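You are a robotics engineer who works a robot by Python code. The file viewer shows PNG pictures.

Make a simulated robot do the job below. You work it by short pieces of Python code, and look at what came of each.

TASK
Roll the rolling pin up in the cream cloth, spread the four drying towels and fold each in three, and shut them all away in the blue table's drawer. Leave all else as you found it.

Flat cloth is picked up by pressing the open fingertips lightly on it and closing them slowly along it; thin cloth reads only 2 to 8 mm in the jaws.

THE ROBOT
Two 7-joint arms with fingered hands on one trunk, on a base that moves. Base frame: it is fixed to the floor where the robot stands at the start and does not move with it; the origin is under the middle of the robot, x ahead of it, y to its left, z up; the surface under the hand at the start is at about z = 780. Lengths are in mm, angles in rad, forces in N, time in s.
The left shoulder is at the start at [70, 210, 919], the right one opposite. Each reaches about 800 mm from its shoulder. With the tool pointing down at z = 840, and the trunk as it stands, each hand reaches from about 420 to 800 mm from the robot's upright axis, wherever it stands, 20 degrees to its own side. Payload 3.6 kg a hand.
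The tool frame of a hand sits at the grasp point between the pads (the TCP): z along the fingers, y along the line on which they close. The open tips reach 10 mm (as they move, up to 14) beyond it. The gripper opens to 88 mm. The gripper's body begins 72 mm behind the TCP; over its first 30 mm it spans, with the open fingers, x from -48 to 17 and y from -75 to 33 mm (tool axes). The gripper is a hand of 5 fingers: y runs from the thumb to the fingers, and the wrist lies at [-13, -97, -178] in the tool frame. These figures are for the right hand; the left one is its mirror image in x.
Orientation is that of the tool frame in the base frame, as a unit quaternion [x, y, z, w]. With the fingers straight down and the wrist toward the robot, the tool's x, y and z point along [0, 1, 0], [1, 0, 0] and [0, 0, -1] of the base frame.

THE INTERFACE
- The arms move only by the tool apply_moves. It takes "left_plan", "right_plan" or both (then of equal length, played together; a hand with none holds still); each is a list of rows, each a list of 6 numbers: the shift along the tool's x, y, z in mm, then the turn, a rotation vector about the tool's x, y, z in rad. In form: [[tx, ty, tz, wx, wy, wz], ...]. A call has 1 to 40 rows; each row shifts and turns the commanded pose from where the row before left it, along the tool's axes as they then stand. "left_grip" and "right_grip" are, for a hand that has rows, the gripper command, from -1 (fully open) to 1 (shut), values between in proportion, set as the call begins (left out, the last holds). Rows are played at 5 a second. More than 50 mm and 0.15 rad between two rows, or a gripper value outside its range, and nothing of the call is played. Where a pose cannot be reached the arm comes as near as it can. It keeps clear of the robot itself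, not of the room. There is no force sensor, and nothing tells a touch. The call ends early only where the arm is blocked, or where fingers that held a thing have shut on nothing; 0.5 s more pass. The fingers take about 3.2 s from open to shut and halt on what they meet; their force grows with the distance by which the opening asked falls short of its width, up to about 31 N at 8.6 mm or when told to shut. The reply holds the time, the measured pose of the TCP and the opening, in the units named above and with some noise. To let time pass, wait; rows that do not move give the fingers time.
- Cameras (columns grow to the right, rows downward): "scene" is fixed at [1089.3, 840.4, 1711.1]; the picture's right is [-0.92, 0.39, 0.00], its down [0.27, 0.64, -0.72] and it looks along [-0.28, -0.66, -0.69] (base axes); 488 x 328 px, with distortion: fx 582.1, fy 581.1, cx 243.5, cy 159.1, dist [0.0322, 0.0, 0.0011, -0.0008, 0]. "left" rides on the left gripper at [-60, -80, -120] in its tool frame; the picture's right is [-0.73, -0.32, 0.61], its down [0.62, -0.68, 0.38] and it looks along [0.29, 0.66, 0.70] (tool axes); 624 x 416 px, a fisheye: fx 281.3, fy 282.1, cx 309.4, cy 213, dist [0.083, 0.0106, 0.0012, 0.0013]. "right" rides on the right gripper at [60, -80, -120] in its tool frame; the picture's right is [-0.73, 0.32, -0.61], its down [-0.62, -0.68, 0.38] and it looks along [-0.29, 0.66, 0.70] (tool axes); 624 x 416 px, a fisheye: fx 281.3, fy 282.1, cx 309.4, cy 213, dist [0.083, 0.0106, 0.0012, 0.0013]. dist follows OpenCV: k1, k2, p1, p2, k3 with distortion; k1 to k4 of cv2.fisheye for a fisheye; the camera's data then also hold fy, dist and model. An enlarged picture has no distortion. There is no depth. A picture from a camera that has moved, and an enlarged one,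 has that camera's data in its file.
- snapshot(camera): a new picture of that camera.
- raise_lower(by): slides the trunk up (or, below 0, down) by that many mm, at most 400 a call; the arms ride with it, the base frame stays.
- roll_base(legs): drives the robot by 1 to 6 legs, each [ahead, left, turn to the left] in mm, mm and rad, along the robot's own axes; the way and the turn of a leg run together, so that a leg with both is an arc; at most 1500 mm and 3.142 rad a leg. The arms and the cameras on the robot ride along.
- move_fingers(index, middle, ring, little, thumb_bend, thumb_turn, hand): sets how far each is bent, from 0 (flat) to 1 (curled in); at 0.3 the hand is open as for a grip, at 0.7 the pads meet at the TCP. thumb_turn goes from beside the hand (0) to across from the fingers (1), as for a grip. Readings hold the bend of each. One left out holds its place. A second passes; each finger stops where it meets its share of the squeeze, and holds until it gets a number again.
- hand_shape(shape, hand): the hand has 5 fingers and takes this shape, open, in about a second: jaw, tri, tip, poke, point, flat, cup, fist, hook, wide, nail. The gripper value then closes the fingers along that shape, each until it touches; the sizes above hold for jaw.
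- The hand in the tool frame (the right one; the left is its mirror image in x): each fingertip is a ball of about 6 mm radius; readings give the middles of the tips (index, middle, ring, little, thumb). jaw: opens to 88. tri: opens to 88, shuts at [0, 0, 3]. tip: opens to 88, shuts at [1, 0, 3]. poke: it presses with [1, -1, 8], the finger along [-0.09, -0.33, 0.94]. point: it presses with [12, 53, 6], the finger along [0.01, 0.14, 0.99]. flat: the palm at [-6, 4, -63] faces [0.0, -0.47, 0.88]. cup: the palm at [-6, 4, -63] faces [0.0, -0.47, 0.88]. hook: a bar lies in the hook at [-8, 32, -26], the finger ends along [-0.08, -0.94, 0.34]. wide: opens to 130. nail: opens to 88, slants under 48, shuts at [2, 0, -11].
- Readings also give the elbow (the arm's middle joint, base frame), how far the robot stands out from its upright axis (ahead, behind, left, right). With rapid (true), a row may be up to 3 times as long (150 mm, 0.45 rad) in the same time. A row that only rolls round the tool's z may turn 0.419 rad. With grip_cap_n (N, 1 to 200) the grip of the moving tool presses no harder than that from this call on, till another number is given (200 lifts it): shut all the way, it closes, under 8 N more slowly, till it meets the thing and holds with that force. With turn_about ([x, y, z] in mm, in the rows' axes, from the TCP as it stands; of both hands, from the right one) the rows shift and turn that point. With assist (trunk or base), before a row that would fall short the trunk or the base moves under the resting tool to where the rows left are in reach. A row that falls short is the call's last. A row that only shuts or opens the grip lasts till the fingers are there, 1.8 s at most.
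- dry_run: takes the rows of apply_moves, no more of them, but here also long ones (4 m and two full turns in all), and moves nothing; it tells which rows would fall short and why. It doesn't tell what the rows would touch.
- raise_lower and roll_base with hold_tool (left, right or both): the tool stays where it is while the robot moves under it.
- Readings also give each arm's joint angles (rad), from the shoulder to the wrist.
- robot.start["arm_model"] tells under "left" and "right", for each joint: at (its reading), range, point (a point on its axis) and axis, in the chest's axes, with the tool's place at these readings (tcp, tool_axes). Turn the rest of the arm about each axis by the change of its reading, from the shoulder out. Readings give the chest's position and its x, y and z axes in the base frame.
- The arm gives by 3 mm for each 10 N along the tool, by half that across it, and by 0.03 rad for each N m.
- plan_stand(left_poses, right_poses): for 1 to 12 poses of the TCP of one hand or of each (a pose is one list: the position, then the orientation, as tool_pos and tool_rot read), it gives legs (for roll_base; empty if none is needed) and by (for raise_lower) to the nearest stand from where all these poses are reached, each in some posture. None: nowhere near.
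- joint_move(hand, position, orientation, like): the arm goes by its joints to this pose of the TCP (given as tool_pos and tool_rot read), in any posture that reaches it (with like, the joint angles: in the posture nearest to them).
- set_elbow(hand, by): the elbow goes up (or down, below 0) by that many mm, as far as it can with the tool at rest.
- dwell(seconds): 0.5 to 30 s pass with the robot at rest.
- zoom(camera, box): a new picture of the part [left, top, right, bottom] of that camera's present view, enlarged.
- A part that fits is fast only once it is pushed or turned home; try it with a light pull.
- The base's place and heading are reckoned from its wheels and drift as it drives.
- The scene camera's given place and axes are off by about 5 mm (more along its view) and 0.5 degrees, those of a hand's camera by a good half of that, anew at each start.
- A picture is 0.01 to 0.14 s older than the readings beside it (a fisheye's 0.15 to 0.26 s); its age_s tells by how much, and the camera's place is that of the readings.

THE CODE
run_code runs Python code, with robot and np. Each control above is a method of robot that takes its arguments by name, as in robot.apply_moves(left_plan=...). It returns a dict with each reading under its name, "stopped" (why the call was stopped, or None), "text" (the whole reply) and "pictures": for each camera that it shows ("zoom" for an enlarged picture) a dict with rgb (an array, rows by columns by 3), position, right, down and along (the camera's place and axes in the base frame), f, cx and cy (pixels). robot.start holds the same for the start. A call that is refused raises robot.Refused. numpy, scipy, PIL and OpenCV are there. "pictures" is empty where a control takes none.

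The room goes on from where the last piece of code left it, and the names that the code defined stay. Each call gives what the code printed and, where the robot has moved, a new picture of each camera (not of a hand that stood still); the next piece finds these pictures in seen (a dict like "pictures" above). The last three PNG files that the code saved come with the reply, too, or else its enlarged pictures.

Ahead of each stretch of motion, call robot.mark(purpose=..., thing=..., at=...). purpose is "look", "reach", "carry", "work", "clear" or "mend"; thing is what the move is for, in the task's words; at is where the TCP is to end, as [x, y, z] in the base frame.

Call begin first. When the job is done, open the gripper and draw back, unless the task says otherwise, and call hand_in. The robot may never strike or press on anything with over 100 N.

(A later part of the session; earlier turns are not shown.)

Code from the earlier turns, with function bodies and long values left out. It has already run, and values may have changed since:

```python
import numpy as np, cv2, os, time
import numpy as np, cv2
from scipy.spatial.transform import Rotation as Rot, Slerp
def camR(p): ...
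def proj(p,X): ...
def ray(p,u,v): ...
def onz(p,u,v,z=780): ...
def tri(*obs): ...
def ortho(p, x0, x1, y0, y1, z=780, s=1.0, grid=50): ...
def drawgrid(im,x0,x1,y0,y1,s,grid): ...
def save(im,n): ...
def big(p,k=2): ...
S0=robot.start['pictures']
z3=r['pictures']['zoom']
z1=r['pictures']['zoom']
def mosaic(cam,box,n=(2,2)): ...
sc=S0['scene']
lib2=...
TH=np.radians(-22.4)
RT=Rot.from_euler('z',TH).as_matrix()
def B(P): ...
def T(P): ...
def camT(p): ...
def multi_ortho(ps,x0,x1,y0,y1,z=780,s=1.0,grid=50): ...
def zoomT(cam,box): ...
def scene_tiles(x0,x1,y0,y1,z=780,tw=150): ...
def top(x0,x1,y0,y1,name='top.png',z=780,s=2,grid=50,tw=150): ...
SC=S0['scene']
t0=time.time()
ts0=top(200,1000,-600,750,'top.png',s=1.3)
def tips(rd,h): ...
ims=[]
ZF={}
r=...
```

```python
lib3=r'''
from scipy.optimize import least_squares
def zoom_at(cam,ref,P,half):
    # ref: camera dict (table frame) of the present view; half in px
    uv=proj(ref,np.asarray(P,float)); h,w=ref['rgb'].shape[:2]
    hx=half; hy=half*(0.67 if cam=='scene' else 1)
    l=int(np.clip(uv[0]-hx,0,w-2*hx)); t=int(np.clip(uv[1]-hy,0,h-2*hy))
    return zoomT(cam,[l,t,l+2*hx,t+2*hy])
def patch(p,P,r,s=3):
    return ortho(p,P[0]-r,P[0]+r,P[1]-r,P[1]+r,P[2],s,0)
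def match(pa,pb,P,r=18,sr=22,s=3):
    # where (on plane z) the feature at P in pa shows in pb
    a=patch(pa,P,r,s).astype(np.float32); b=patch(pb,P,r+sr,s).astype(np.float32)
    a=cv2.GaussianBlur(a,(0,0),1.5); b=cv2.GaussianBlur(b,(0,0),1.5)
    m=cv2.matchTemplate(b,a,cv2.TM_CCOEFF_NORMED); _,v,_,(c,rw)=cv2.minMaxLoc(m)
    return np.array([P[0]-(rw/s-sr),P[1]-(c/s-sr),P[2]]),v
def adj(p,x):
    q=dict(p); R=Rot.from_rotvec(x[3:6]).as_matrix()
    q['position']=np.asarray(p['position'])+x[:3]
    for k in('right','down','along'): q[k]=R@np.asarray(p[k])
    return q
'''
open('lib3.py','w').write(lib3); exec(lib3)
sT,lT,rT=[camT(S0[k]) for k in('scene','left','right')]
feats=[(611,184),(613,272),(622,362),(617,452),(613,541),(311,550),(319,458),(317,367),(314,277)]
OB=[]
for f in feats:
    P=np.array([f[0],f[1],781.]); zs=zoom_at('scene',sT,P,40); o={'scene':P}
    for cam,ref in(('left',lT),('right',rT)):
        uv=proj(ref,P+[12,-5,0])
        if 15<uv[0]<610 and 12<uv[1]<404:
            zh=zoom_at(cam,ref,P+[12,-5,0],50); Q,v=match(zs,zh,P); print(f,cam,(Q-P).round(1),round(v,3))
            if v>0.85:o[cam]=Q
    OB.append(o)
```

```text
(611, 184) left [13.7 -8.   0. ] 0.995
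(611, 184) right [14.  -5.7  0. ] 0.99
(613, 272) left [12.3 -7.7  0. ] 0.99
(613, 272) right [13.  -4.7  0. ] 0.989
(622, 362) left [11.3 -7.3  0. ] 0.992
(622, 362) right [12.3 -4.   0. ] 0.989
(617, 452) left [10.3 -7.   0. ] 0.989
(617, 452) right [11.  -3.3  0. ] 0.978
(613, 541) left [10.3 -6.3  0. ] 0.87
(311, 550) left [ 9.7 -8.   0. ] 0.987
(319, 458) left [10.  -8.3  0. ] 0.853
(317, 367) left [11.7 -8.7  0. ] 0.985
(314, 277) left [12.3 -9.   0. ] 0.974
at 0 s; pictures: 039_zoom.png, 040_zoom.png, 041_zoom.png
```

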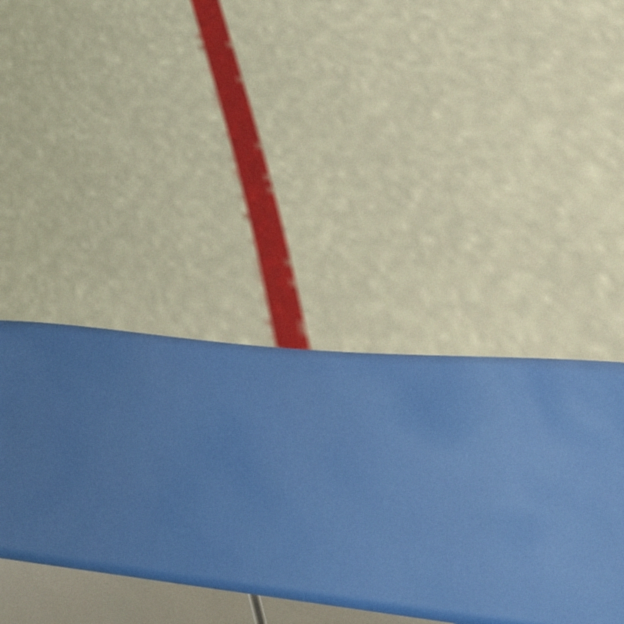

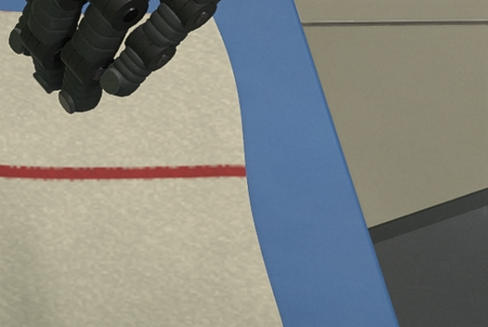

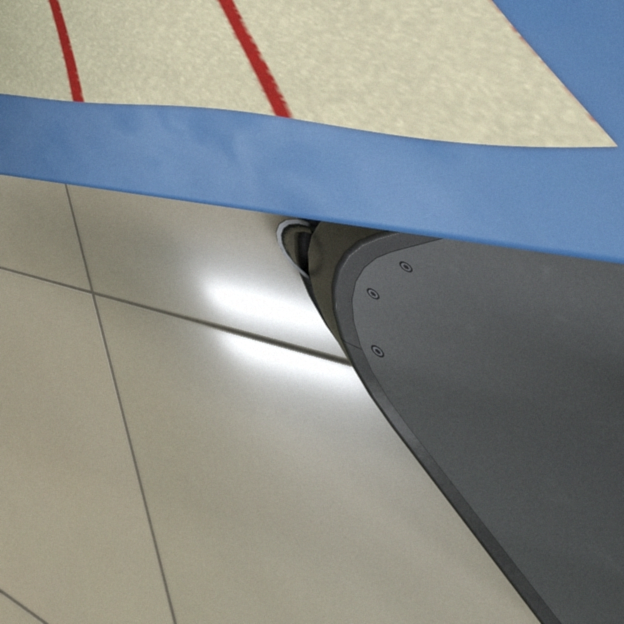

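```python
ftobs=[('left',4,885,222),('left',3,490,453),('left',2,410,485),('right',4,856,322),('right',0,410,447)]
FT=[(T(tips(robot.start,h)[i]),ray(camT(ZF[h]),(u+.5)/2-.5,(v+.5)/2-.5)) for h,i,u,v in ftobs]
cams={'scene':sT,'left':lT,'right':rT}
def res(x):
    xs={'scene':x[0:6],'left':x[6:12],'right':x[12:18]}; z=x[18]; F=x[19:].reshape(-1,2); r=[]
    r+=list(x[0:3]/6)+list(x[3:6]/0.009)
    for k in(6,12): r+=list(x[k:k+3]/2.0)+list(x[k+3:k+6]/0.004)
    r.append((z-781)/5)
    for o,f in zip(OB,F):
        X=np.array([f[0],f[1],z])
        for c,Q in o.items():
            d=Q-cams[c]['position']; d/=np.linalg.norm(d); d=Rot.from_rotvec(xs[c][3:]).apply(d)
            r+=list(np.cross(X-cams[c]['position']-xs[c][:3],d)/0.5)
    for X,d in FT:
        d=Rot.from_rotvec(x[3:6]).apply(d); r+=list(np.cross(X-sT['position']-x[:3],d)/0.9)
    return np.array(r)
x0=np.r_[np.zeros(18),781,np.array([o['scene'][:2]+[11,-6] for o in OB]).ravel()]
sol=least_squares(res,x0,x_scale=np.r_[[1,1,1,.001,.001,.001]*3,np.ones(len(x0)-18)]); x=sol.x
np.set_printoptions(suppress=True,precision=3,linewidth=160)
print(x[:18].reshape(3,6),x[18],sol.cost); print(x[19:].reshape(-1,2).round(1))
cov=np.linalg.inv(sol.jac.T@sol.jac); print(np.sqrt(np.diag(cov))[:21])
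CAL={'scene':x[0:6].copy()}
for k,i in(('left',6),('right',12)):
    Rc=camR(cams[k]); CAL[k]=np.r_[Rc@x[i:i+3],Rc@x[i+3:i+6]]
lib4=r'''
def camT0(p):
    q=dict(p)
    for k in ('position','right','down','along'): q[k]=T(p[k])
    return q
def fix(p,cam,ref=None):
    # corrected camera in the table frame; hand-camera corrections are kept in the tool frame
    q=camT0(p)
    if cam=='scene': return adj(q,CAL['scene'])
    R=toolR(cam); q=adj(q,np.r_[R@CALT[cam][:3],R@CALT[cam][3:]])
    Rz=Rot.from_euler('z',DR[2]).as_matrix()
    q['position']=odo2tab(q['position'])
    for k in('right','down','along'): q[k]=Rz@q[k]
    return q
def odo2tab(P): return Rot.from_euler('z',DR[2]).apply(np.asarray(P,float))+[DR[0],DR[1],0]
def tab2odo(P): return Rot.from_euler('z',-DR[2]).apply(np.asarray(P,float)-[DR[0],DR[1],0])
def toolR(h): return RT.T@Rot.from_quat(RD[h+'_tool_rot']).as_matrix()
def zoomT(cam,box): return fix(robot.zoom(camera=cam,box=[int(b) for b in box])['pictures']['zoom'],cam)
def snap(cam): return fix(robot.snapshot(camera=cam)['pictures'][cam],cam)
def scene_tiles(x0,x1,y0,y1,z=780,tw=150):
    sc=fix(SC,'scene')
    uv=proj(sc,np.array([[x,y,z] for x in (x0,x1) for y in (y0,y1)]))
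    l,t=np.maximum(uv.min(0)-3,0); r,b=np.minimum(uv.max(0)+3,[488,328])
    nx=int(np.ceil((r-l)/tw)); ny=int(np.ceil((b-t)/(tw*0.67)))
    out=[]
    for j in range(ny):
        for i in range(nx):
            w=(r-l)/nx; h=(b-t)/ny
            out.append(zoomT('scene',[max(0,l+i*w-3),max(0,t+j*h-3),min(488,l+(i+1)*w+3),min(328,t+(j+1)*h+3)]))
    return out
'''
open('lib4.py','w').write(lib4); exec(lib4)
RD=dict(robot.start); DR=np.zeros(3)
CALT={k:np.r_[toolR(k).T@x[i:i+3],toolR(k).T@x[i+3:i+6]] for k,i in(('left',6),('right',12))}
ts=top(800,1000,250,660,'top.png',z=798,s=3,grid=25,tw=90)
zl=zoom_at('left',fix(S0['left'],'left'),[920,450,798],75); save(zl['rgb'],'l.png')
```

```text
[[ 7.982  1.248 -1.713 -0.005 -0.003  0.006]
 [ 2.694  1.125 -1.003  0.001 -0.003 -0.003]
 [ 1.713 -0.957 -0.68  -0.002 -0.002 -0.004]] 780.0453970998396 8.487894598392742
[[628.  176.4]
 [629.2 265. ]
 [637.7 355.6]
 [632.  446.2]
 [627.8 535.9]
 [325.  543.6]
 [333.3 451.1]
 [332.2 359.8]
 [329.7 269.4]]
[3.1   2.231 3.565 0.002 0.003 0.002 1.167 1.343 1.061 0.002 0.003 0.002 1.394 1.605 1.583 0.003 0.003 0.003 1.371 0.796 1.45 ]
at 0 s; pictures: top.png, l.png
```

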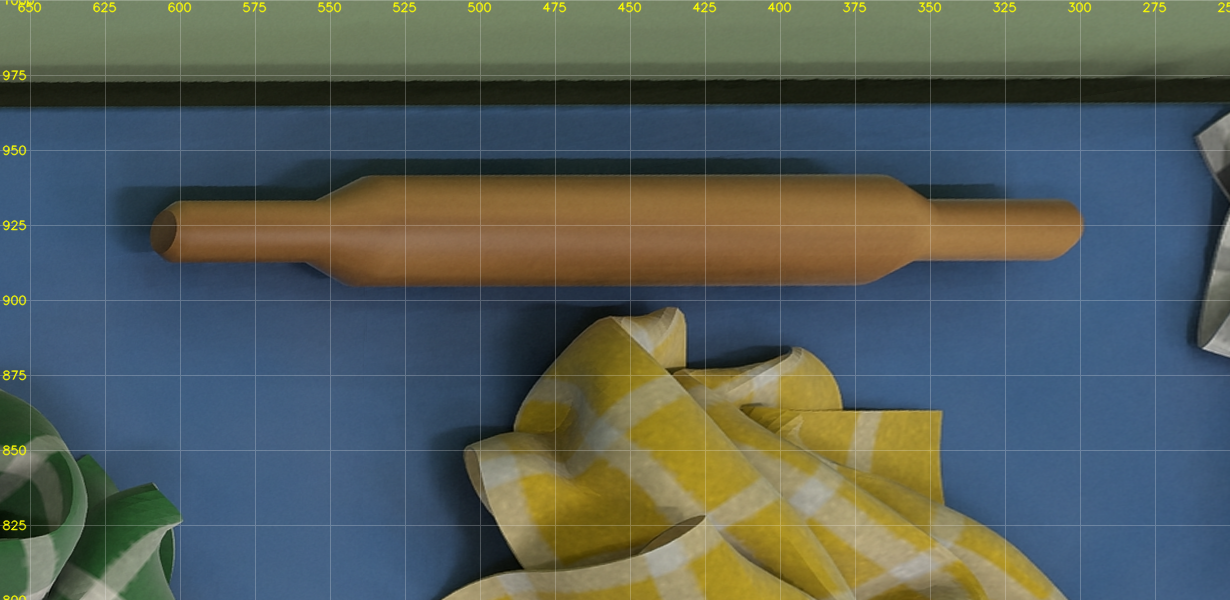

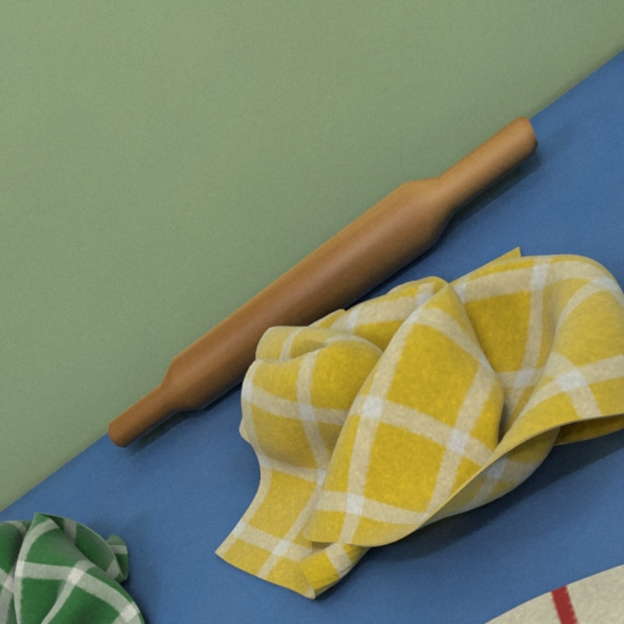

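```python
lib5=r'''
R0=np.array([[0,1,0],[1,0,0],[0,0,-1.]]).T
def ori(yaw=0,pitch=0,roll=0):
    # degrees, table frame; pitch>0 tilts the fingers away from the wrist side (forward)
    return (Rot.from_euler('z',yaw,degrees=True)*Rot.from_euler('y',-pitch,degrees=True)*Rot.from_euler('x',roll,degrees=True)).as_matrix()@R0
def ypr(R):
    a=Rot.from_matrix(R@R0.T).as_euler('ZYX',degrees=True); return np.array([a[0],-a[1],a[2]]).round(1)
AM=robot.start['arm_model']
def fk(h,q):
    m=AM[h]; R=np.eye(3); t=np.zeros(3); pts=[]; axs=[]
    for i in range(7):
        a=np.array(m['axis'][i]); a=a/np.linalg.norm(a); p=np.array(m['point'][i])
        pts.append(R@p+t); axs.append(R@a)
        th=q[i]-m['at'][i]; K=np.array([[0,-a[2],a[1]],[a[2],0,-a[0]],[-a[1],a[0],0]])
        Ri=np.eye(3)+np.sin(th)*K+(1-np.cos(th))*K@K
        t=R@(p-Ri@p)+t; R=R@Ri
    return R@np.array(m['tcp'])+t, R@np.array(m['tool_axes']).T, np.array(pts), np.array(axs)
def ik(h,P,Rw,stand,q0=None,it=80):
    # stand=(U,V,heading_deg rel. table, chest z); returns q, pos err, rot err, margin, elbow
    Rb=Rot.from_euler('z',stand[2],degrees=True).as_matrix(); o=np.array([stand[0],stand[1],stand[3]],float)
    p=Rb.T@(np.asarray(P,float)-o); R=Rb.T@Rw; rg=np.array(AM[h]['range']); lo,hi=rg[:,0]+.03,rg[:,1]-.03
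    q=np.array(AM[h]['at'] if q0 is None else q0,float); mid=rg.mean(1); hw=(rg[:,1]-rg[:,0])/2
    for k in range(it):
        t,Rt,pts,axs=fk(h,q); e=np.r_[(p-t)/300,Rot.from_matrix(R@Rt.T).as_rotvec()]
        J=np.vstack([np.cross(axs,t-pts).T/300,axs.T])
        w=np.ones(7)
        for rep in range(3):
            Jw=J*w; Jp=Jw.T@np.linalg.inv(Jw@Jw.T+1e-3*np.eye(6))
            g=-((q-mid)/hw)**7*0.3*(k<it-10)
            dq=w*(Jp@e+(np.eye(7)-Jp@Jw)@g)
            bad=((q<=lo+1e-6)&(dq<0))|((q>=hi-1e-6)&(dq>0))
            if not bad.any(): break
            w[bad]=0
        n=np.abs(dq).max()
        q=np.clip(q+dq*min(1,0.25/max(n,1e-9)),lo,hi)
    t,Rt,pts,axs=fk(h,q)
    return q,np.linalg.norm(p-t),np.linalg.norm(Rot.from_matrix(R@Rt.T).as_rotvec()),np.minimum(q-rg[:,0],rg[:,1]-q).min(),Rb@pts[3]+o
def toB(P,R):
    Rz=Rot.from_euler('z',-DR[2]).as_matrix()
    return list(map(float,B(tab2odo(P)))),list(map(float,Rot.from_matrix(RT@Rz@R).as_quat()))
def pose(h):
    Rz=Rot.from_euler('z',DR[2]).as_matrix()
    return odo2tab(T(RD[h+'_tool_pos'])),Rz@toolR(h)
def tipsT(h):
    p,R=pose(h); return p+np.asarray(RD[h+'_fingertips'])@R.T
def stand():
    x,y,a=RD['robot x, y, heading']; p=odo2tab(T([x,y,0]))
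    return np.array([p[0],p[1],np.degrees(a-TH+DR[2]),RD['chest position'][2]])
def upd(r):
    for k,v in r.items():
        if k not in('pictures',): RD[k]=v
    if r.get('stopped'): print('STOPPED:',r['stopped'])
    return r
def st(hs=('left','right')):
    for h in hs:
        p,R=pose(h); print(h,p.round(1),ypr(R),'gap',RD[h+'_finger_gap'],'q',np.round(RD[h+'_joint angles'],2))
    print('stand',stand().round(1),'t',RD['clock'])
def mark(purpose,thing,P): robot.mark(purpose=purpose,thing=thing,at=[float(round(a)) for a in B(tab2odo(P))])
'''
open('lib5.py','w').write(lib5); exec(lib5)
st()
for h in('left','right'):
    t,R,pts,_=fk(h,AM[h]['at']); print(np.linalg.norm(pts[3]-pts[1]),np.linalg.norm(pts[5]-pts[3]))
for pit in(0,10,20):
    P,Q=toB([923,490,798],ori(0,pit)); r=robot.plan_stand(left_poses=[P+Q]); print(pit,r['text'])
for pit in (0,10,20):
  for ub in(100,130,160,190):
    print(pit,ub,[tuple(np.round(ik('left',[923,490,798],ori(0,pit),(ub,360,0,cz))[1:4],2).tolist()) for cz in(920,1000,1080)])
z=zoomT('scene',[380,0,488,110]); z2=zoomT('scene',[400,150,488,260])
save(np.vstack([z['rgb'],z2['rgb']]),'a.png')
```

```text
left [411.5 392.  976.8] [22.5 -0.2  0.1] gap 87.9 q [ 2.59  0.76 -2.17  1.73  1.79 -1.2   0.85]
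right [545.9   6.1 973.6] [22.4 -0.2  0. ] gap 87.6 q [ 2.65  0.79 -2.2   1.83  1.8  -1.2   0.9 ]
stand [  1.4   0.3  22.2 919.2] t 0.0
308.19072017177933 292.7019473799243
308.1357655320135 292.6863338114713
0 legs: [[375.0, 75.0, 0.0], [0.0, 0.0, -0.262]]
by: 100.0
10 legs: [[375.0, 75.0, 0.0], [0.0, 0.0, -0.262]]
by: 100.0
20 legs: [[375.0, 75.0, 0.0], [0.0, 0.0, -0.262]]
by: 100.0
0 100 [(71.85, 0.03, 0.28), (75.17, 0.04, 0.31), (67.6, 0.06, 0.4)]
0 130 [(38.4, 0.01, 0.28), (38.86, 0.01, 0.34), (53.29, 0.03, 0.03)]
0 160 [(3.77, 0.0, 0.23), (1.31, 0.0, 0.16), (14.45, 0.0, 0.03)]
0 190 [(0.0, 0.0, 0.35), (0.0, 0.0, 0.43), (0.0, 0.0, 0.54)]
10 100 [(42.65, 0.02, 0.28), (43.96, 0.02, 0.36), (68.22, 0.05, 0.03)]
10 130 [(2.35, 0.0, 0.18), (3.24, 0.0, 0.11), (22.9, 0.01, 0.04)]
10 160 [(0.0, 0.0, 0.47), (0.0, 0.0, 0.57), (0.0, 0.0, 0.59)]
10 190 [(0.0, 0.0, 0.43), (0.0, 0.0, 0.5), (0.0, 0.0, 0.6)]
20 100 [(10.45, 0.0, 0.28), (18.22, 0.02, 0.03), (28.32, 0.01, 0.27)]
20 130 [(0.0, 0.0, 0.63), (0.0, 0.0, 0.63), (0.0, 0.0, 0.41)]
20 160 [(0.0, 0.0, 0.54), (0.0, 0.0, 0.62), (0.0, 0.0, 0.7)]
20 190 [(0.0, 0.0, 0.47), (0.0, 0.0, 0.54), (0.0, 0.0, 0.65)]
at 0 s; pictures: scene, a.png
```

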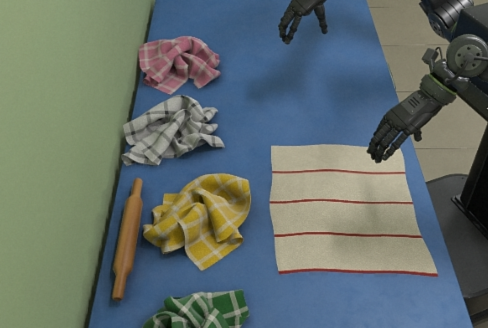

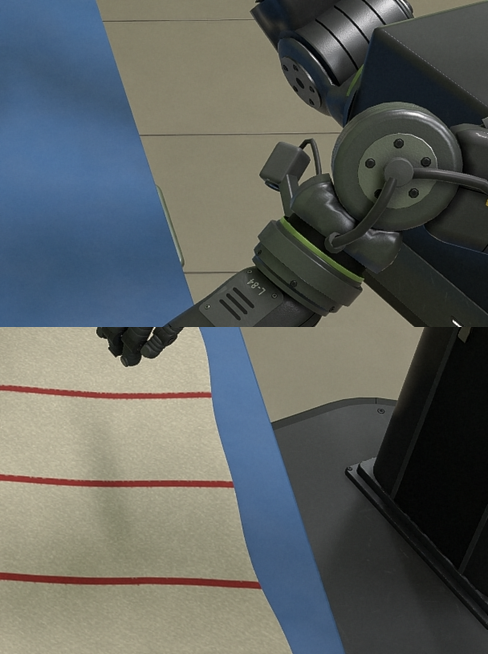

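```python
zl=zoom_at('left',fix(S0['left'],'left'),[314+12,277-5,781],50)
for zz in(100,150,200,250,300,350):
    print(zz,'base right edge',B(onz(z2,340,400-327,zz)).round(),B(onz(z2,275,422-327,zz)).round(),'left edge',B(onz(zl,540,620,zz)).round(),B(onz(zl,400,420,zz)).round(),'foot',B(onz(z2,347,470-327,zz)).round(),B(onz(z2,487,628-327,zz)).round(),'col',B(onz(z2,376,462-327,zz)).round(),B(onz(z2,395,495-327,zz)).round(),B(onz(z2,487,600-327,zz)).round())
for zz in(950,1000,1050):
    print(zz,'chest top corner',B(onz(z,378,30,zz)).round(),B(onz(z,487,105,zz)).round())
for zz in(750,800,850):
    print(zz,'chest low',B(onz(z,372,250,zz)).round(),B(onz(z,450,325,zz)).round())
z3=zoomT('scene',[420,60,488,200]); save(big(z3,2),'a.png')
```

```text
100 base right edge [-246. -326.  100.] [-144. -326.  100.] left edge [-73. 231. 100.] [ 45. 220. 100.] foot [-177. -221.  100.] [-173.   43.  100.] col [-219. -218.  100.] [-206. -164.  100.] [-200.   11.  100.]
150 base right edge [-204. -290.  150.] [-105. -290.  150.] left edge [-46. 227. 150.] [ 65. 216. 150.] foot [-138. -188.  150.] [-133.   68.  150.] col [-178. -186.  150.] [-165. -133.  150.] [-160.   37.  150.]
200 base right edge [-162. -254.  200.] [ -67. -254.  200.] left edge [-20. 222. 200.] [ 86. 212. 200.] foot [ -98. -155.  200.] [-94.  93. 200.] col [-138. -153.  200.] [-125. -102.  200.] [-120.   62.  200.]
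250 base right edge [-120. -218.  250.] [ -28. -217.  250.] left edge [  7. 218. 250.] [106. 209. 250.] foot [ -58. -123.  250.] [-54. 117. 250.] col [ -97. -120.  250.] [-84. -71. 250.] [-79.  88. 250.]
300 base right edge [ -79. -182.  300.] [  10. -181.  300.] left edge [ 33. 214. 300.] [127. 205. 300.] foot [-19. -90. 300.] [-15. 142. 300.] col [-56. -87. 300.] [-44. -39. 300.] [-39. 114. 300.]
350 base right edge [ -37. -145.  350.] [  49. -145.  350.] left edge [ 59. 210. 350.] [147. 201. 350.] foot [ 21. -57. 350.] [ 25. 167. 350.] col [-15. -54. 350.] [ -3.  -8. 350.] [  1. 139. 350.]
950 chest top corner [  66. -188.  950.] [ 61. -55. 950.]
1000 chest top corner [ 134. -120. 1000.] [ 129.    4. 1000.]
1050 chest top corner [ 202.  -52. 1050.] [ 197.   63. 1050.]
750 chest low [  53. -133.  750.] [ 60. -16. 750.]
800 chest low [108. -82. 800.] [114.  29. 800.]
850 chest low [162. -31. 850.] [168.  73. 850.]
at 0 s; pictures: a.png
```

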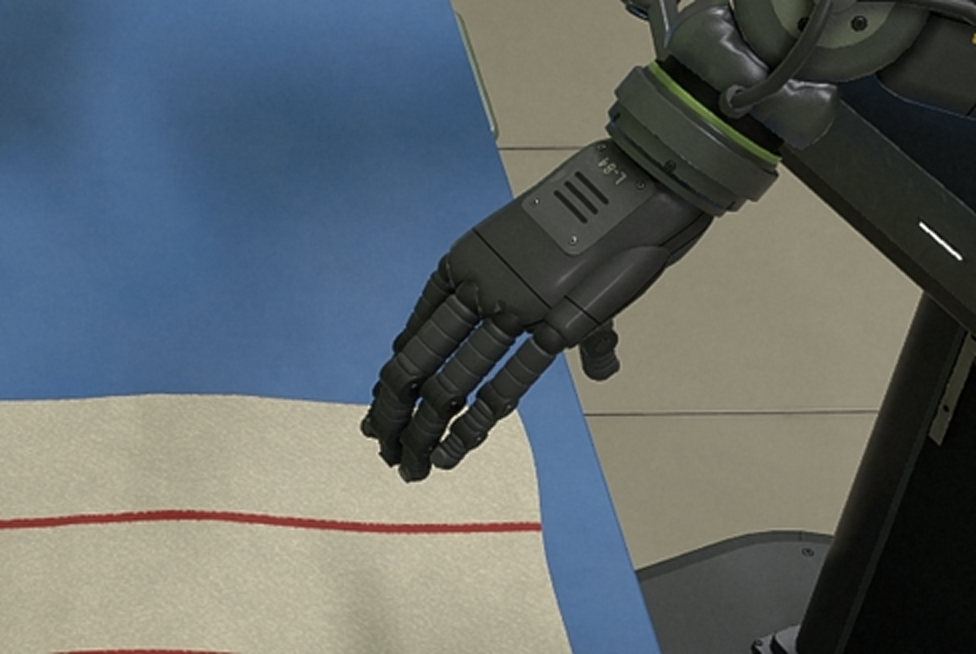

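```python
lib6=r'''
CMD={}
def sync(h): CMD[h]=pose(h)
def plan_rows(start,wps,ns):
    p,R=start; rows=[]; 
    for (P,Rw),n in zip(wps,ns):
        P=np.asarray(P,float); w=Rot.from_matrix(R.T@Rw).as_rotvec()/n; d=(P-p)/n
        for i in range(n):
            rows.append([float(a) for a in np.r_[R.T@d,w]]); p=p+d; R=R@Rot.from_rotvec(w).as_matrix()
    return rows,(p,R)
def nrows(start,wps,step,rstep):
    p,R=start; ns=[]
    for k,(P,Rw) in enumerate(wps):
        s=step[k] if np.ndim(step) else step
        ns.append(int(max(1,np.ceil(np.linalg.norm(np.asarray(P)-p)/s-1e-6),np.ceil(np.linalg.norm(Rot.from_matrix(R.T@Rw).as_rotvec())/rstep-1e-6)))); p,R=np.asarray(P,float),Rw
    return ns
def go(L=None,R=None,lg=None,rg=None,step=40,rstep=0.13,dry=False,hold=0,ns=None,quiet=False,**kw):
    W={h:w for h,w in(('left',L),('right',R)) if w is not None}
    for h in W:
        if isinstance(W[h],tuple): W[h]=[W[h]]
        if h not in CMD: sync(h)
    if ns is None: ns=np.max([nrows(CMD[h],W[h],step,rstep) for h in W],axis=0)
    PL={h:plan_rows(CMD[h],W[h],ns) for h in W}
    rows={h:PL[h][0]+[[0.]*6]*hold for h in W}; N=len(next(iter(rows.values())))
    if dry:
        if N>40: rows={h:plan_rows(CMD[h],W[h],[max(1,int(n*40/N)) for n in ns])[0][:40] for h in W}
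        r=robot.dry_run(**{h+'_plan':rows[h] for h in W}); print(N,'rows:',r['text']); return r
    for i in range(0,N,40):
        a={h+'_plan':rows[h][i:i+40] for h in W}
        if i==0:
            if lg is not None and 'left' in W:a['left_grip']=float(lg)
            if rg is not None and 'right' in W:a['right_grip']=float(rg)
        r=upd(robot.apply_moves(**a,**kw))
        if r.get('stopped'):
            for h in W: sync(h)
            print(r['text'][:600]); st(list(W)); raise RuntimeError('stopped')
    for h in W:
        CMD[h]=PL[h][1]
        if not quiet:
            p,Rm=pose(h); print(h,p.round(1),ypr(Rm),'err',(p-CMD[h][0]).round(1),'gap',RD[h+'_finger_gap'])
    return r
def grip(lg=None,rg=None,n=1,**kw):
    a={}
    if lg is not None: a.update(left_plan=[[0.]*6]*n,left_grip=float(lg))
    if rg is not None: a.update(right_plan=[[0.]*6]*n,right_grip=float(rg))
    r=upd(robot.apply_moves(**a,**kw)); print('gaps',RD['left_finger_gap'],RD['right_finger_gap']); return r
def gv(w): return 1-2*w/88
def drive(U,V,hd=0,via=None,**kw):
    s=stand(); legs=[]; cur=s[:3].copy()
    for tgt in (via or [])+[(U,V,hd)]:
        d=Rot.from_euler('z',-cur[2],degrees=True).apply([tgt[0]-cur[0],tgt[1]-cur[1],0])[:2]; a=np.radians(tgt[2]-cur[2])
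        if abs(a)>1e-4:
            M=np.array([[np.sin(a),-(1-np.cos(a))],[1-np.cos(a),np.sin(a)]])/a; d=np.linalg.solve(M,d)
        legs.append([float(d[0]),float(d[1]),float(a)]); cur=np.array(tgt,float)
    r=upd(robot.roll_base(legs=legs,**kw)); sync('left'); sync('right'); st(); return r
def trunk(z,**kw):
    r=upd(robot.raise_lower(by=float(z-RD['chest position'][2]),**kw)); sync('left'); sync('right'); return r
def simcam(h,P,R):
    s=1 if h=='right' else -1
    p=dict(S0[h]); p['position']=np.asarray(P)+R@[60*s,-80,-120]
    Rt=Rot.from_quat(robot.start[h+'_tool_rot']).as_matrix()
    for k in('right','down','along'): p[k]=R@(Rt.T@S0[h][k])
    return p
'''
open('lib6.py','w').write(lib6); exec(lib6)
pts=np.array([[420,140,250],[420,360,250],[420,600,250],[420,600,0],[295,100,700],[295,-200,700],[295,-500,700],[320,860,300]])
for P,yw,pt in[([250,380,900],0,0),([250,340,900],-25,0),([240,330,900],-25,-15),([230,330,900],-40,-10)]:
    c=simcam('left',P,ori(yw,pt)); print(P,yw,pt,c['position'].round(),proj(c,pts).round().tolist())
    print(np.round(ik('left',P,ori(yw,pt),stand())[1:4],2))
    go(L=(P,ori(yw,pt)),dry=True)
```

```text
[250, 380, 900] 0 0 [ 170.  320. 1020.] [[507.0, 219.0], [442.0, 269.0], [372.0, 317.0], [402.0, 323.0], [582.0, 127.0], [701.0, 3.0], [767.0, -75.0], [308.0, 386.0]]
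[0.   0.   0.03]
5 rows: every row is in reach
left fingertips at the last pose, as now bent (base frame): [[418.0, 233.0, 899.0], [425.0, 245.0, 898.0], [430.0, 258.0, 901.0], [433.0, 271.0, 917.0], [329.0, 275.0, 899.0]]
[250, 340, 900] -25 0 [ 152.  319. 1020.] [[453.0, 231.0], [413.0, 299.0], [366.0, 370.0], [397.0, 365.0], [479.0, 126.0], [533.0, -5.0], [558.0, -76.0], [329.0, 464.0]]
[0.   0.   0.13]
7 rows: every row is in reach
left fingertips at the last pose, as now bent (base frame): [[389.0, 179.0, 898.0], [400.0, 188.0, 897.0], [410.0, 198.0, 900.0], [419.0, 208.0, 917.0], [326.0, 256.0, 899.0]]
[240, 330, 900] -25 -15 [ 173.  295. 1037.] [[409.0, 182.0], [373.0, 250.0], [334.0, 319.0], [362.0, 310.0], [438.0, 93.0], [498.0, -46.0], [528.0, -124.0], [310.0, 409.0]]
[0.   0.   0.03]
7 rows: every row is in reach
left fingertips at the last pose, as now bent (base frame): [[375.0, 176.0, 886.0], [386.0, 185.0, 885.0], [396.0, 194.0, 887.0], [407.0, 201.0, 903.0], [314.0, 249.0, 912.0]]
[230, 330, 900] -40 -10 [ 147.  321. 1032.] [[398.0, 209.0], [378.0, 282.0], [354.0, 360.0], [381.0, 347.0], [398.0, 109.0], [423.0, -20.0], [434.0, -89.0], [348.0, 459.0]]
[0.   0.   0.03]
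9 rows: every row is in reach
left fingertips at the last pose, as now bent (base frame): [[355.0, 173.0, 890.0], [368.0, 178.0, 889.0], [381.0, 184.0, 892.0], [393.0, 190.0, 908.0], [315.0, 261.0, 908.0]]
at 0 s; pictures: scene
```

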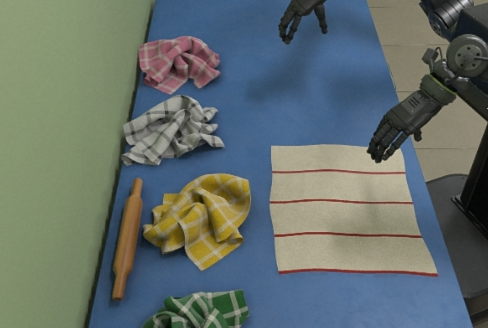

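```python
P=[255,335,890]; Rw=ori(-30,10)
print(np.round(ik('left',P,Rw,stand())[1:4],2))
mark('look','room under the blue table and its drawer',P)
r=go(L=(P,Rw)); st()
c=snap('left'); save(big(c,2),'a.png')
```

```text
[0.   0.   0.16]
left [254.8 335.1 890.2] [-30.1  10.    0.1] err [-0.2  0.1  0.2] gap 87.9
left [254.8 335.1 890.2] [-30.1  10.    0.1] gap 87.9 q [ 2.5   1.52 -1.98  2.36  1.99 -1.08 -0.02]
right [545.6   6.3 973.5] [22.4 -0.1 -0.1] gap 87.6 q [ 2.65  0.79 -2.2   1.83  1.8  -1.2   0.9 ]
stand [  1.4   0.3  22.2 919.2] t 3.0
at 3 s; pictures: scene, left, a.png
```

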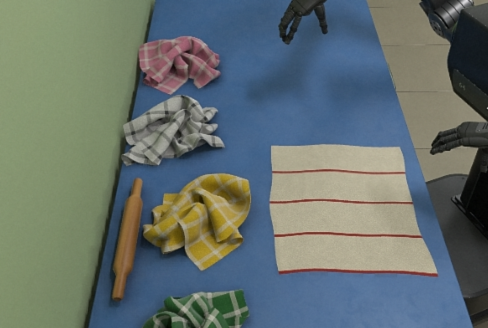

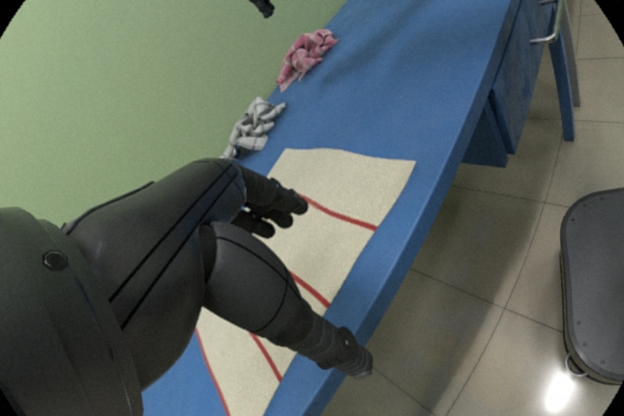

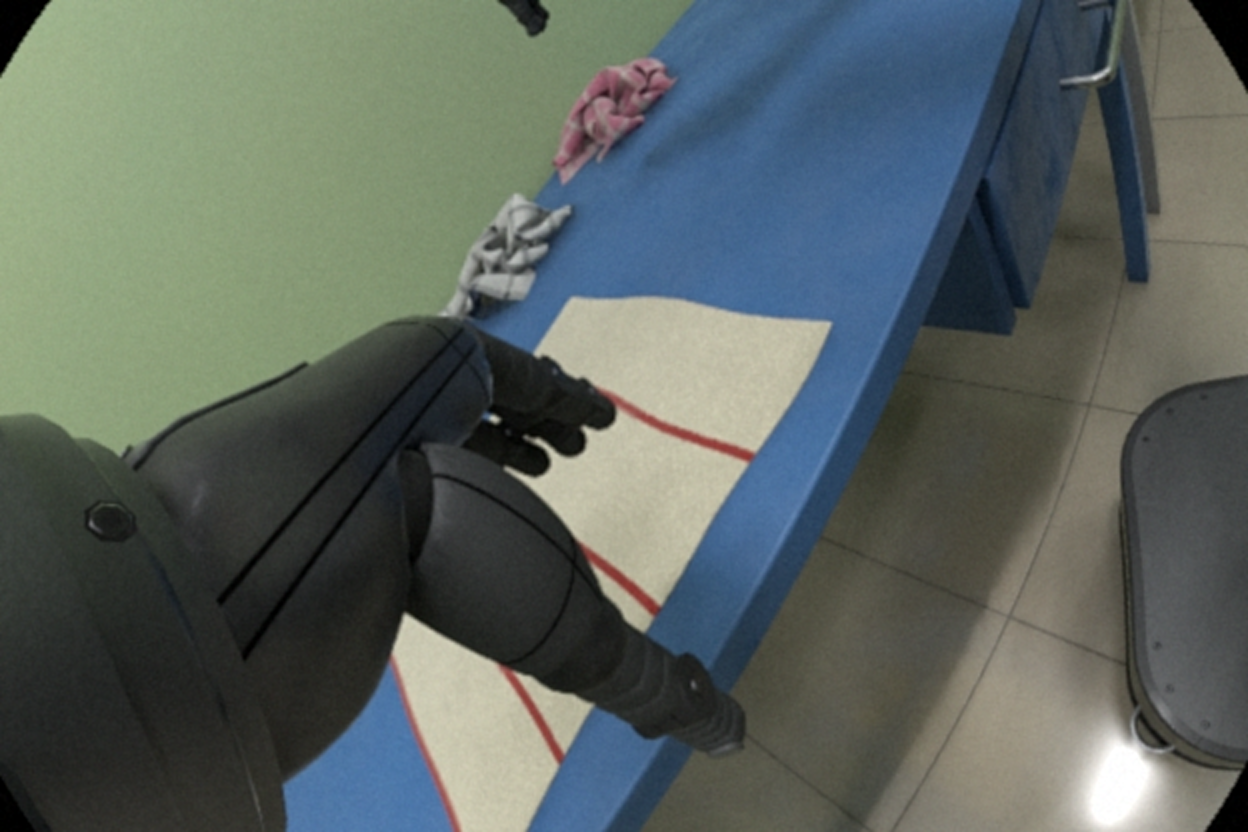

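```python
zd=zoomT('left',[450,0,610,170]); save(big(zd,2),'a.png'); cl_look=c
print(zd['position'])
```

```text
[141.486 331.839 993.131]
at 3 s; pictures: a.png
```

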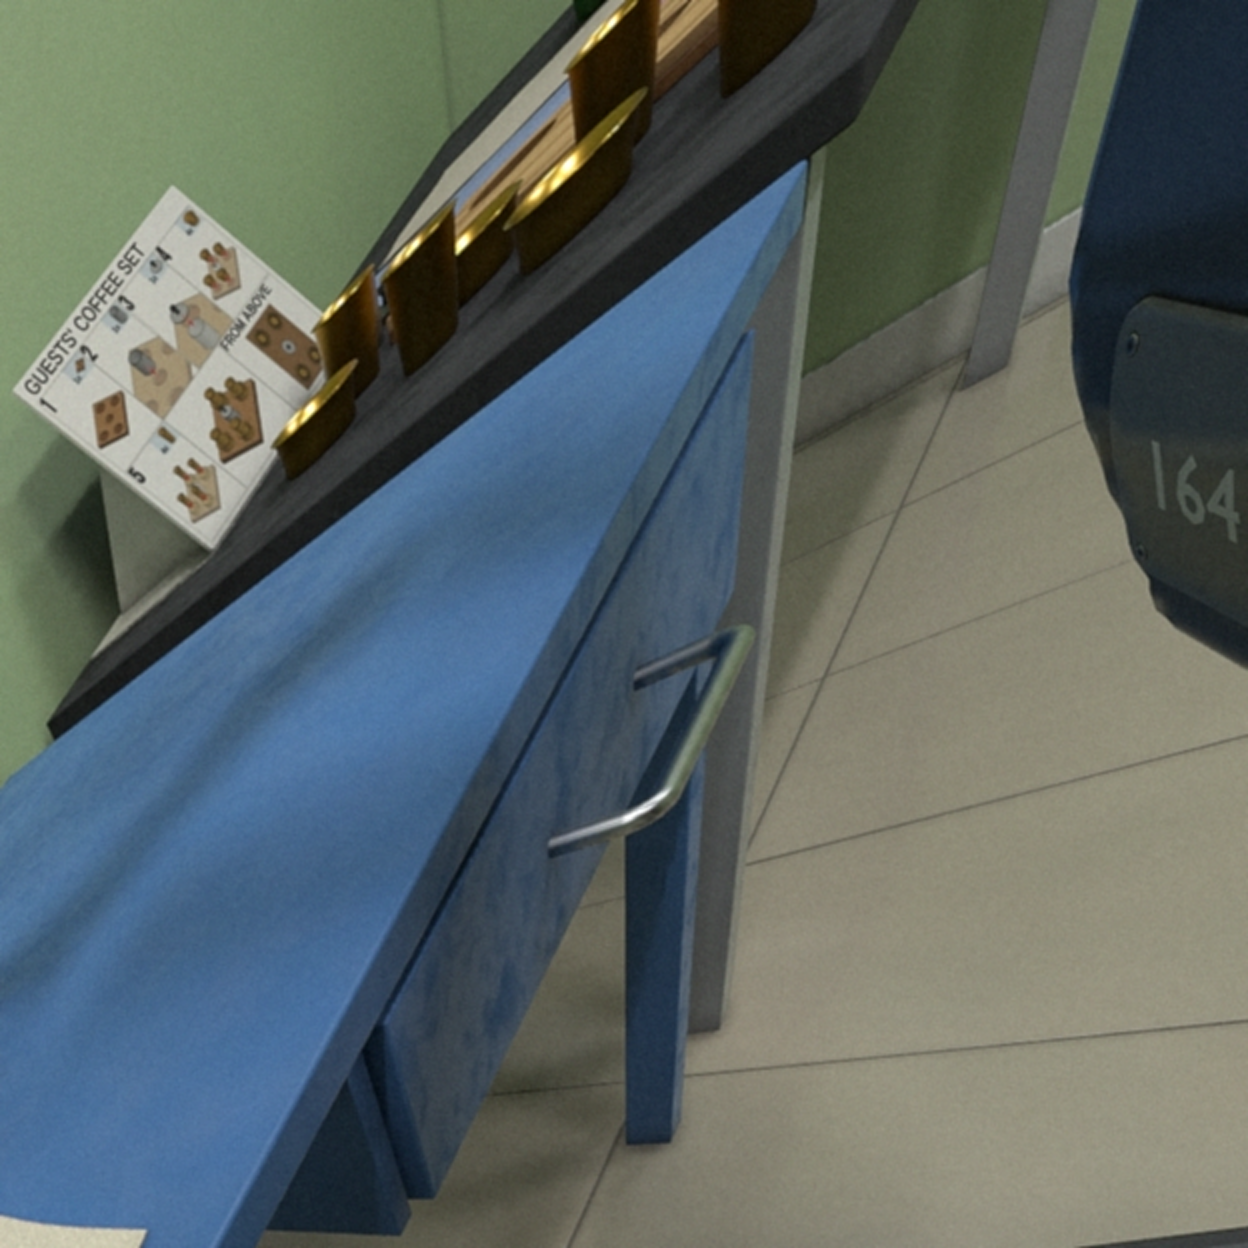

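```python
def onU(p,u,v,U):
    r=ray(p,u,v); o=np.asarray(p['position'],float); return o+r*(U-o[0])/r[0]
h2=lambda u,v,k=2:((u+.5)/k-.5,(v+.5)/k-.5)
zh=zoomT('scene',[360,45,440,100])
print(tri((zd,*h2(662,802)),(zh,*h2(432,522))))
print(tri((zd,*h2(740,637)),(zh,*h2(338,220))))
print('table corner',onz(zd,*h2(806,160)), onz(zd,*h2(205,1240)))
for U in(288,292,296):
    print(U,[onU(zd,*h2(u,v),U).round().tolist() for u,v in[(385,1022),(435,1196),(752,332),(735,590),(553,849),(637,680),(806,215),(245,1240)]])
print('leg',onz(zd,*h2(672,1143),0),onz(zd,*h2(628,1143),0))
print('base',[B(onz(cl_look,*h2(u,v),250)).round().tolist() for u,v in[(1122,480),(1135,660),(1150,410),(1245,378),(1200,745)]])
save(np.zeros((8,8,3),np.uint8),'a.png')
```

```text
(array([ 251.2, -169. ,  683.7]), [0.8, 0.8])
(array([ 251.9, -294.7,  685.4]), [1.4, 1.4])
table corner [ 295.527 -588.049  780.   ] [296.541 188.359 780.   ]
288 [[288.0, 44.0, 753.0], [288.0, 42.0, 623.0], [288.0, -464.0, 757.0], [288.0, -473.0, 627.0], [288.0, -152.0, 687.0], [288.0, -284.0, 690.0], [288.0, -556.0, 765.0], [288.0, 179.0, 768.0]]
292 [[292.0, 36.0, 746.0], [292.0, 34.0, 612.0], [292.0, -486.0, 751.0], [292.0, -495.0, 617.0], [292.0, -165.0, 679.0], [292.0, -301.0, 682.0], [292.0, -580.0, 759.0], [292.0, 175.0, 762.0]]
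296 [[296.0, 28.0, 740.0], [296.0, 26.0, 602.0], [296.0, -508.0, 744.0], [296.0, -517.0, 607.0], [296.0, -178.0, 670.0], [296.0, -317.0, 674.0], [296.0, -604.0, 753.0], [296.0, 170.0, 756.0]]
leg [ 313.546 -533.169    0.   ] [ 352.796 -536.232    0.   ]
base [[219.0, -96.0, 250.0], [218.0, 119.0, 250.0], [171.0, -189.0, 250.0], [46.0, -214.0, 250.0], [151.0, 205.0, 250.0]]
at 3 s; pictures: a.png
```

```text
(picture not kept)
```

```python
mark('reach','rolling pin',[912,485,885])
trunk(1020); drive(150,360,0)
P=[908,485,890]; Rw=ori(0,12)
go(L=[(P,Rw)],dry=True); go(L=[(P,Rw),([923,485,799],Rw)],dry=True)
```

```text
left [511.5 569.8 991.1] [-52.9  10.    0.2] gap 87.9 q [ 2.56  1.53 -2.04  2.37  2.   -1.08 -0.02]
right [ 654.   154.2 1074.5] [-0.3 -0.1 -0.1] gap 87.6 q [ 2.65  0.79 -2.21  1.83  1.8  -1.2   0.9 ]
stand [ 151.5  358.3   -0.3 1020. ] t 7.8
11 rows: every row is in reach
left fingertips at the last pose, as now bent (base frame): [[1068.0, 80.0, 898.0], [1074.0, 92.0, 898.0], [1079.0, 105.0, 901.0], [1079.0, 119.0, 916.0], [980.0, 121.0, 879.0]]
14 rows: every row is in reach
left fingertips at the last pose, as now bent (base frame): [[1081.0, 74.0, 807.0], [1088.0, 86.0, 807.0], [1093.0, 100.0, 810.0], [1093.0, 114.0, 825.0], [994.0, 115.0, 788.0]]
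at 8 s; pictures: scene, right, left
```

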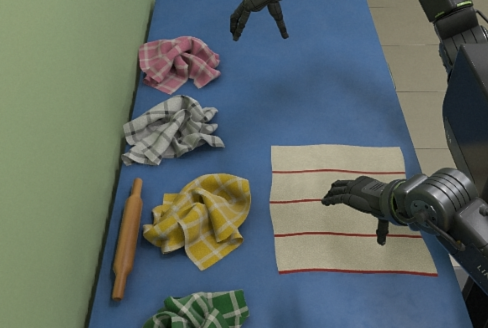

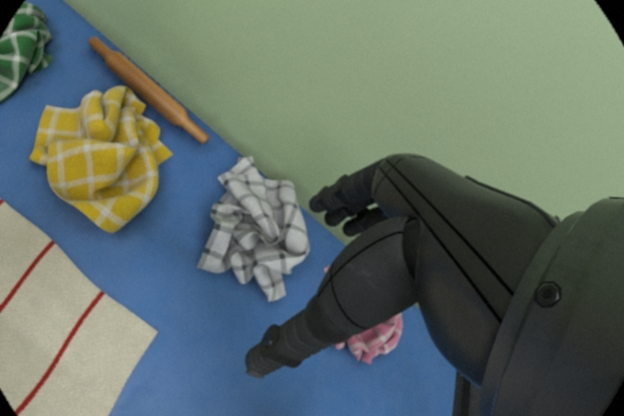

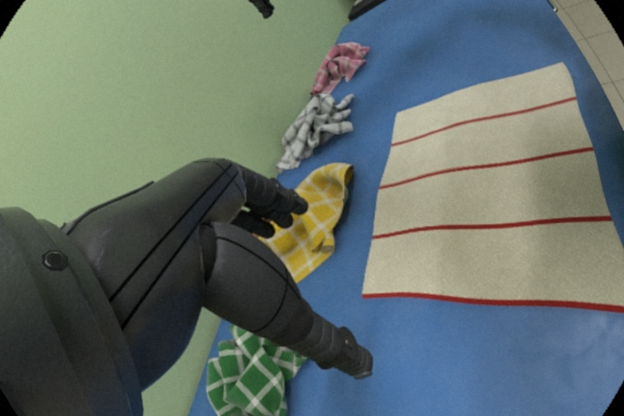

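```python
lib7=r'''
def blank(): save(np.zeros((8,8,3),np.uint8),'a.png')
def drift(feats,cams=('left','right'),apply=True,z=780.5,thr=0.9):
    global DR
    sT=fix(SC,'scene'); A=[];Q=[]
    refs={c:snap(c) for c in cams}
    for f in feats:
        P=np.array([f[0],f[1],z]); zs=zoom_at('scene',sT,P,40)
        for cam,ref in refs.items():
            uv=proj(ref,P)
            if 15<uv[0]<610 and 12<uv[1]<404:
                zh=zoom_at(cam,ref,P,50); q,v=match(zs,zh,P); print(f,cam,(q-P)[:2].round(1),round(v,3))
                if v>thr: A.append(P[:2]); Q.append(q[:2])
    A=np.array(A);Q=np.array(Q); c=Q.mean(0)
    q=Q-c; a=A-A.mean(0); ang=(np.sum(q[:,0]*a[:,1]-q[:,1]*a[:,0]))/(np.sum(q*q)+1/0.005**2)
    Rz=np.array([[np.cos(ang),-np.sin(ang)],[np.sin(ang),np.cos(ang)]]); t=A.mean(0)-Rz@c
    print('shift',(A.mean(0)-c).round(1),'turn',round(np.degrees(ang),2),'rms',np.std(Q@Rz.T+t-A,axis=0).round(1))
    if apply:
        DR=np.r_[Rz@DR[:2]+t,DR[2]+ang]; sync('left'); sync('right')
'''
open('lib7.py','w').write(lib7); exec(lib7)
CF=[(628,176.4),(629,265),(637.7,355.6),(632,446),(628,536),(325,543.6),(333,451),(332,360),(330,269),(322,183)]
drift(CF); print(DR); st(); blank()
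```

```text
(628, 176.4) left [ -3.3 -12.3] 0.994
(628, 176.4) right [ -6.3 -14.3] 0.997
(629, 265) left [ -2.7 -12.3] 0.991
(629, 265) right [ -5. -14.] 0.992
(637.7, 355.6) left [ -1.3 -12.3] 0.99
(637.7, 355.6) right [ -3.3 -13.7] 0.995
(632, 446) left [  0.  -12.3] 0.993
(628, 536) left [  1.7 -12. ] 0.984
(332, 360) left [20.   5.7] 0.235
(330, 269) left [-2.3 -6.3] 0.995
(322, 183) left [-3.3 -6.7] 0.996
shift [ 2.6 11.6] turn 0.94 rms [1.1 1. ]
[7.477 2.316 0.016]
left [509.5 580.5 991.1] [-51.9  10.    0.2] gap 87.9 q [ 2.56  1.53 -2.04  2.37  2.   -1.08 -0.02]
right [ 658.8  167.3 1074.5] [ 0.7 -0.1 -0.1] gap 87.6 q [ 2.65  0.79 -2.21  1.83  1.8  -1.2   0.9 ]
stand [ 153.1  363.     0.7 1020. ] t 7.8
at 8 s; pictures: a.png
```

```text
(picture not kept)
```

```python
Rw=ori(0,12); P=[906,483,880]
mark('reach','rolling pin',[923,483,800])
go(L=[([800,505,945],ori(-10,12)),(P,Rw)],lg=gv(54),step=45)
print(tipsT('left').round(1)); print(RD['left_fingertips'])
c=snap('left'); zl=zoom_at('left',c,[915,470,800],110)
im=zl['rgb'].copy()
for V in np.arange(303,607,20):
    cv2.circle(im,tuple(proj(zl,[923.5,V,798]).round().astype(int)),3,(255,0,0),-1)
save(im,'a.png')
```

```text
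left [905.9 483.1 879.8] [-0.2 11.9  0.2] err [-0.1  0.1 -0.2] gap 54.1
[[940.  478.7 882.8]
 [938.7 492.1 884.3]
 [939.8 506.2 886.4]
 [938.9 517.2 896.4]
 [873.8 483.2 870.4]]
[[-4.3, 34.0, 4.1], [9.1, 33.0, 2.4], [23.2, 34.4, 0.6], [34.3, 35.6, -9.4], [0.0, -33.4, 2.6]]
at 10 s; pictures: scene, left, a.png
```

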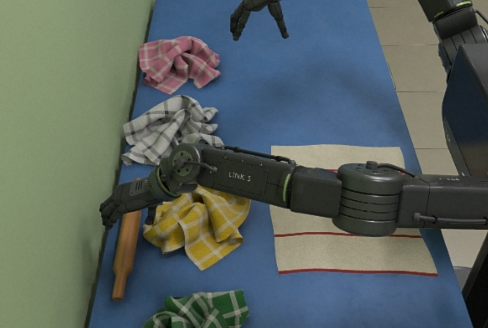

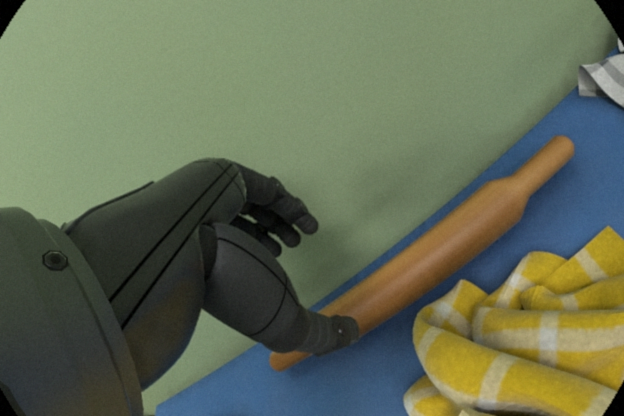

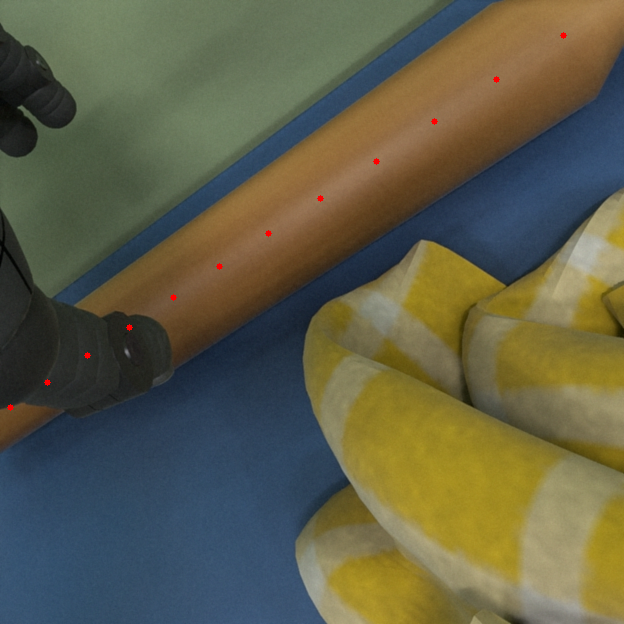

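```python
go(L=[([920,486,830],Rw),([923.5,486,797.5],Rw)],step=[25,12])
grip(lg=1,n=1); print(RD['left_fingertips'])
mark('carry','rolling pin',[905,486,890])
go(L=[([921,486,820],Rw),([905,486,890],Rw)],step=[12,30]); print(RD['left_fingertips'])
```

```text
left [923.7 485.9 797.2] [-0.1 11.9  0.1] err [ 0.2 -0.1 -0.3] gap 54.1
gaps 24.6 87.6
[[-3.8, 20.2, 2.4], [8.9, 18.5, 3.6], [22.9, 18.6, 0.8], [36.5, 16.2, -10.3], [-2.8, -21.5, 1.7]]
left [904.9 485.9 890. ] [ 0.  11.9  0.1] err [-0.1 -0.1 -0. ] gap 24.4
[[-3.8, 20.2, 2.4], [8.9, 18.5, 3.6], [22.9, 18.6, 0.8], [34.7, 16.3, -10.1], [-2.0, -21.1, 1.7]]
at 16 s; pictures: scene, left
```

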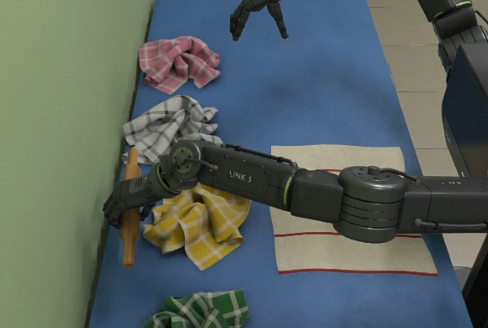

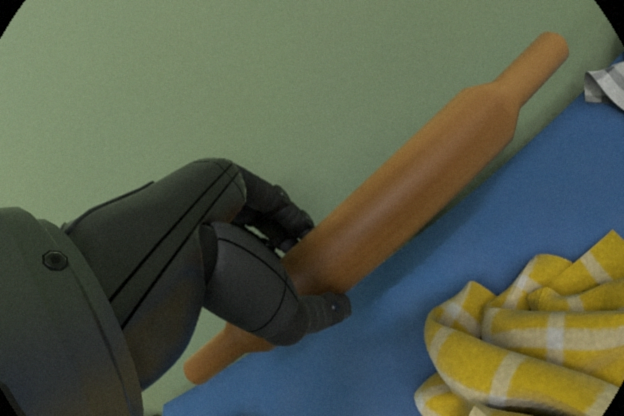

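```python
cs=snap('scene'); cl=snap('left'); cr=snap('right')
A=[905,303,890]; Bp=[905,606,890]
zz=[zoom_at('scene',cs,A,30),zoom_at('scene',cs,Bp,30),zoom_at('right',cr,A,40),zoom_at('right',cr,Bp,40)]
ims=[]
for z,P in zip(zz,[A,Bp,A,Bp]):
    im=z['rgb'].copy(); cv2.circle(im,tuple(proj(z,P).round().astype(int)),3,(255,0,0),-1); ims.append(im)
    print(proj(z,P).round())
W=np.zeros((327+624,1248,3),np.uint8); W[:ims[0].shape[0],:488]=ims[0]; W[:ims[1].shape[0],624:624+488]=ims[1]; W[327:,:624]=ims[2]; W[327:,624:]=ims[3]; save(W,'a.png')
for ub in(-120,-80,-40):
  for cz in(1020,1100):
    s=(ub,360,0,cz)
    print(ub,cz,[np.round(ik(h,P,R,s)[1:4:2],2).tolist() for h,P,R in[('left',[350,450,786],ori(0,0)),('right',[350,270,786],ori(0,0)),('left',[470,450,830],ori(0,-10)),('left',[450,392,800],ori(0,12)),('left',[385,345,770],ori(0,28)),('left',[660,345,770],ori(0,28))]])
```

```text
[247. 165.]
[247. 173.]
[340. 343.]
[297. 102.]
-120 1020 [[0.0, 0.19], [0.0, 0.19], [0.0, 0.29], [0.0, 0.22], [0.0, 0.03], [0.0, 0.2]]
-120 1100 [[0.0, 0.17], [0.0, 0.17], [0.0, 0.32], [0.0, 0.2], [2.37, 0.03], [24.45, 0.03]]
-80 1020 [[0.0, 0.16], [0.0, 0.16], [0.0, 0.28], [0.0, 0.17], [0.0, 0.03], [0.0, 0.45]]
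-80 1100 [[0.0, 0.11], [0.0, 0.11], [0.0, 0.3], [0.0, 0.13], [13.4, 0.03], [0.0, 0.32]]
-40 1020 [[0.0, 0.06], [0.0, 0.06], [0.0, 0.26], [0.0, 0.14], [3.03, 0.03], [0.0, 0.38]]
-40 1100 [[0.0, 0.05], [0.0, 0.05], [0.0, 0.27], [0.0, 0.07], [23.96, 0.03], [0.0, 0.48]]
at 16 s; pictures: a.png
```

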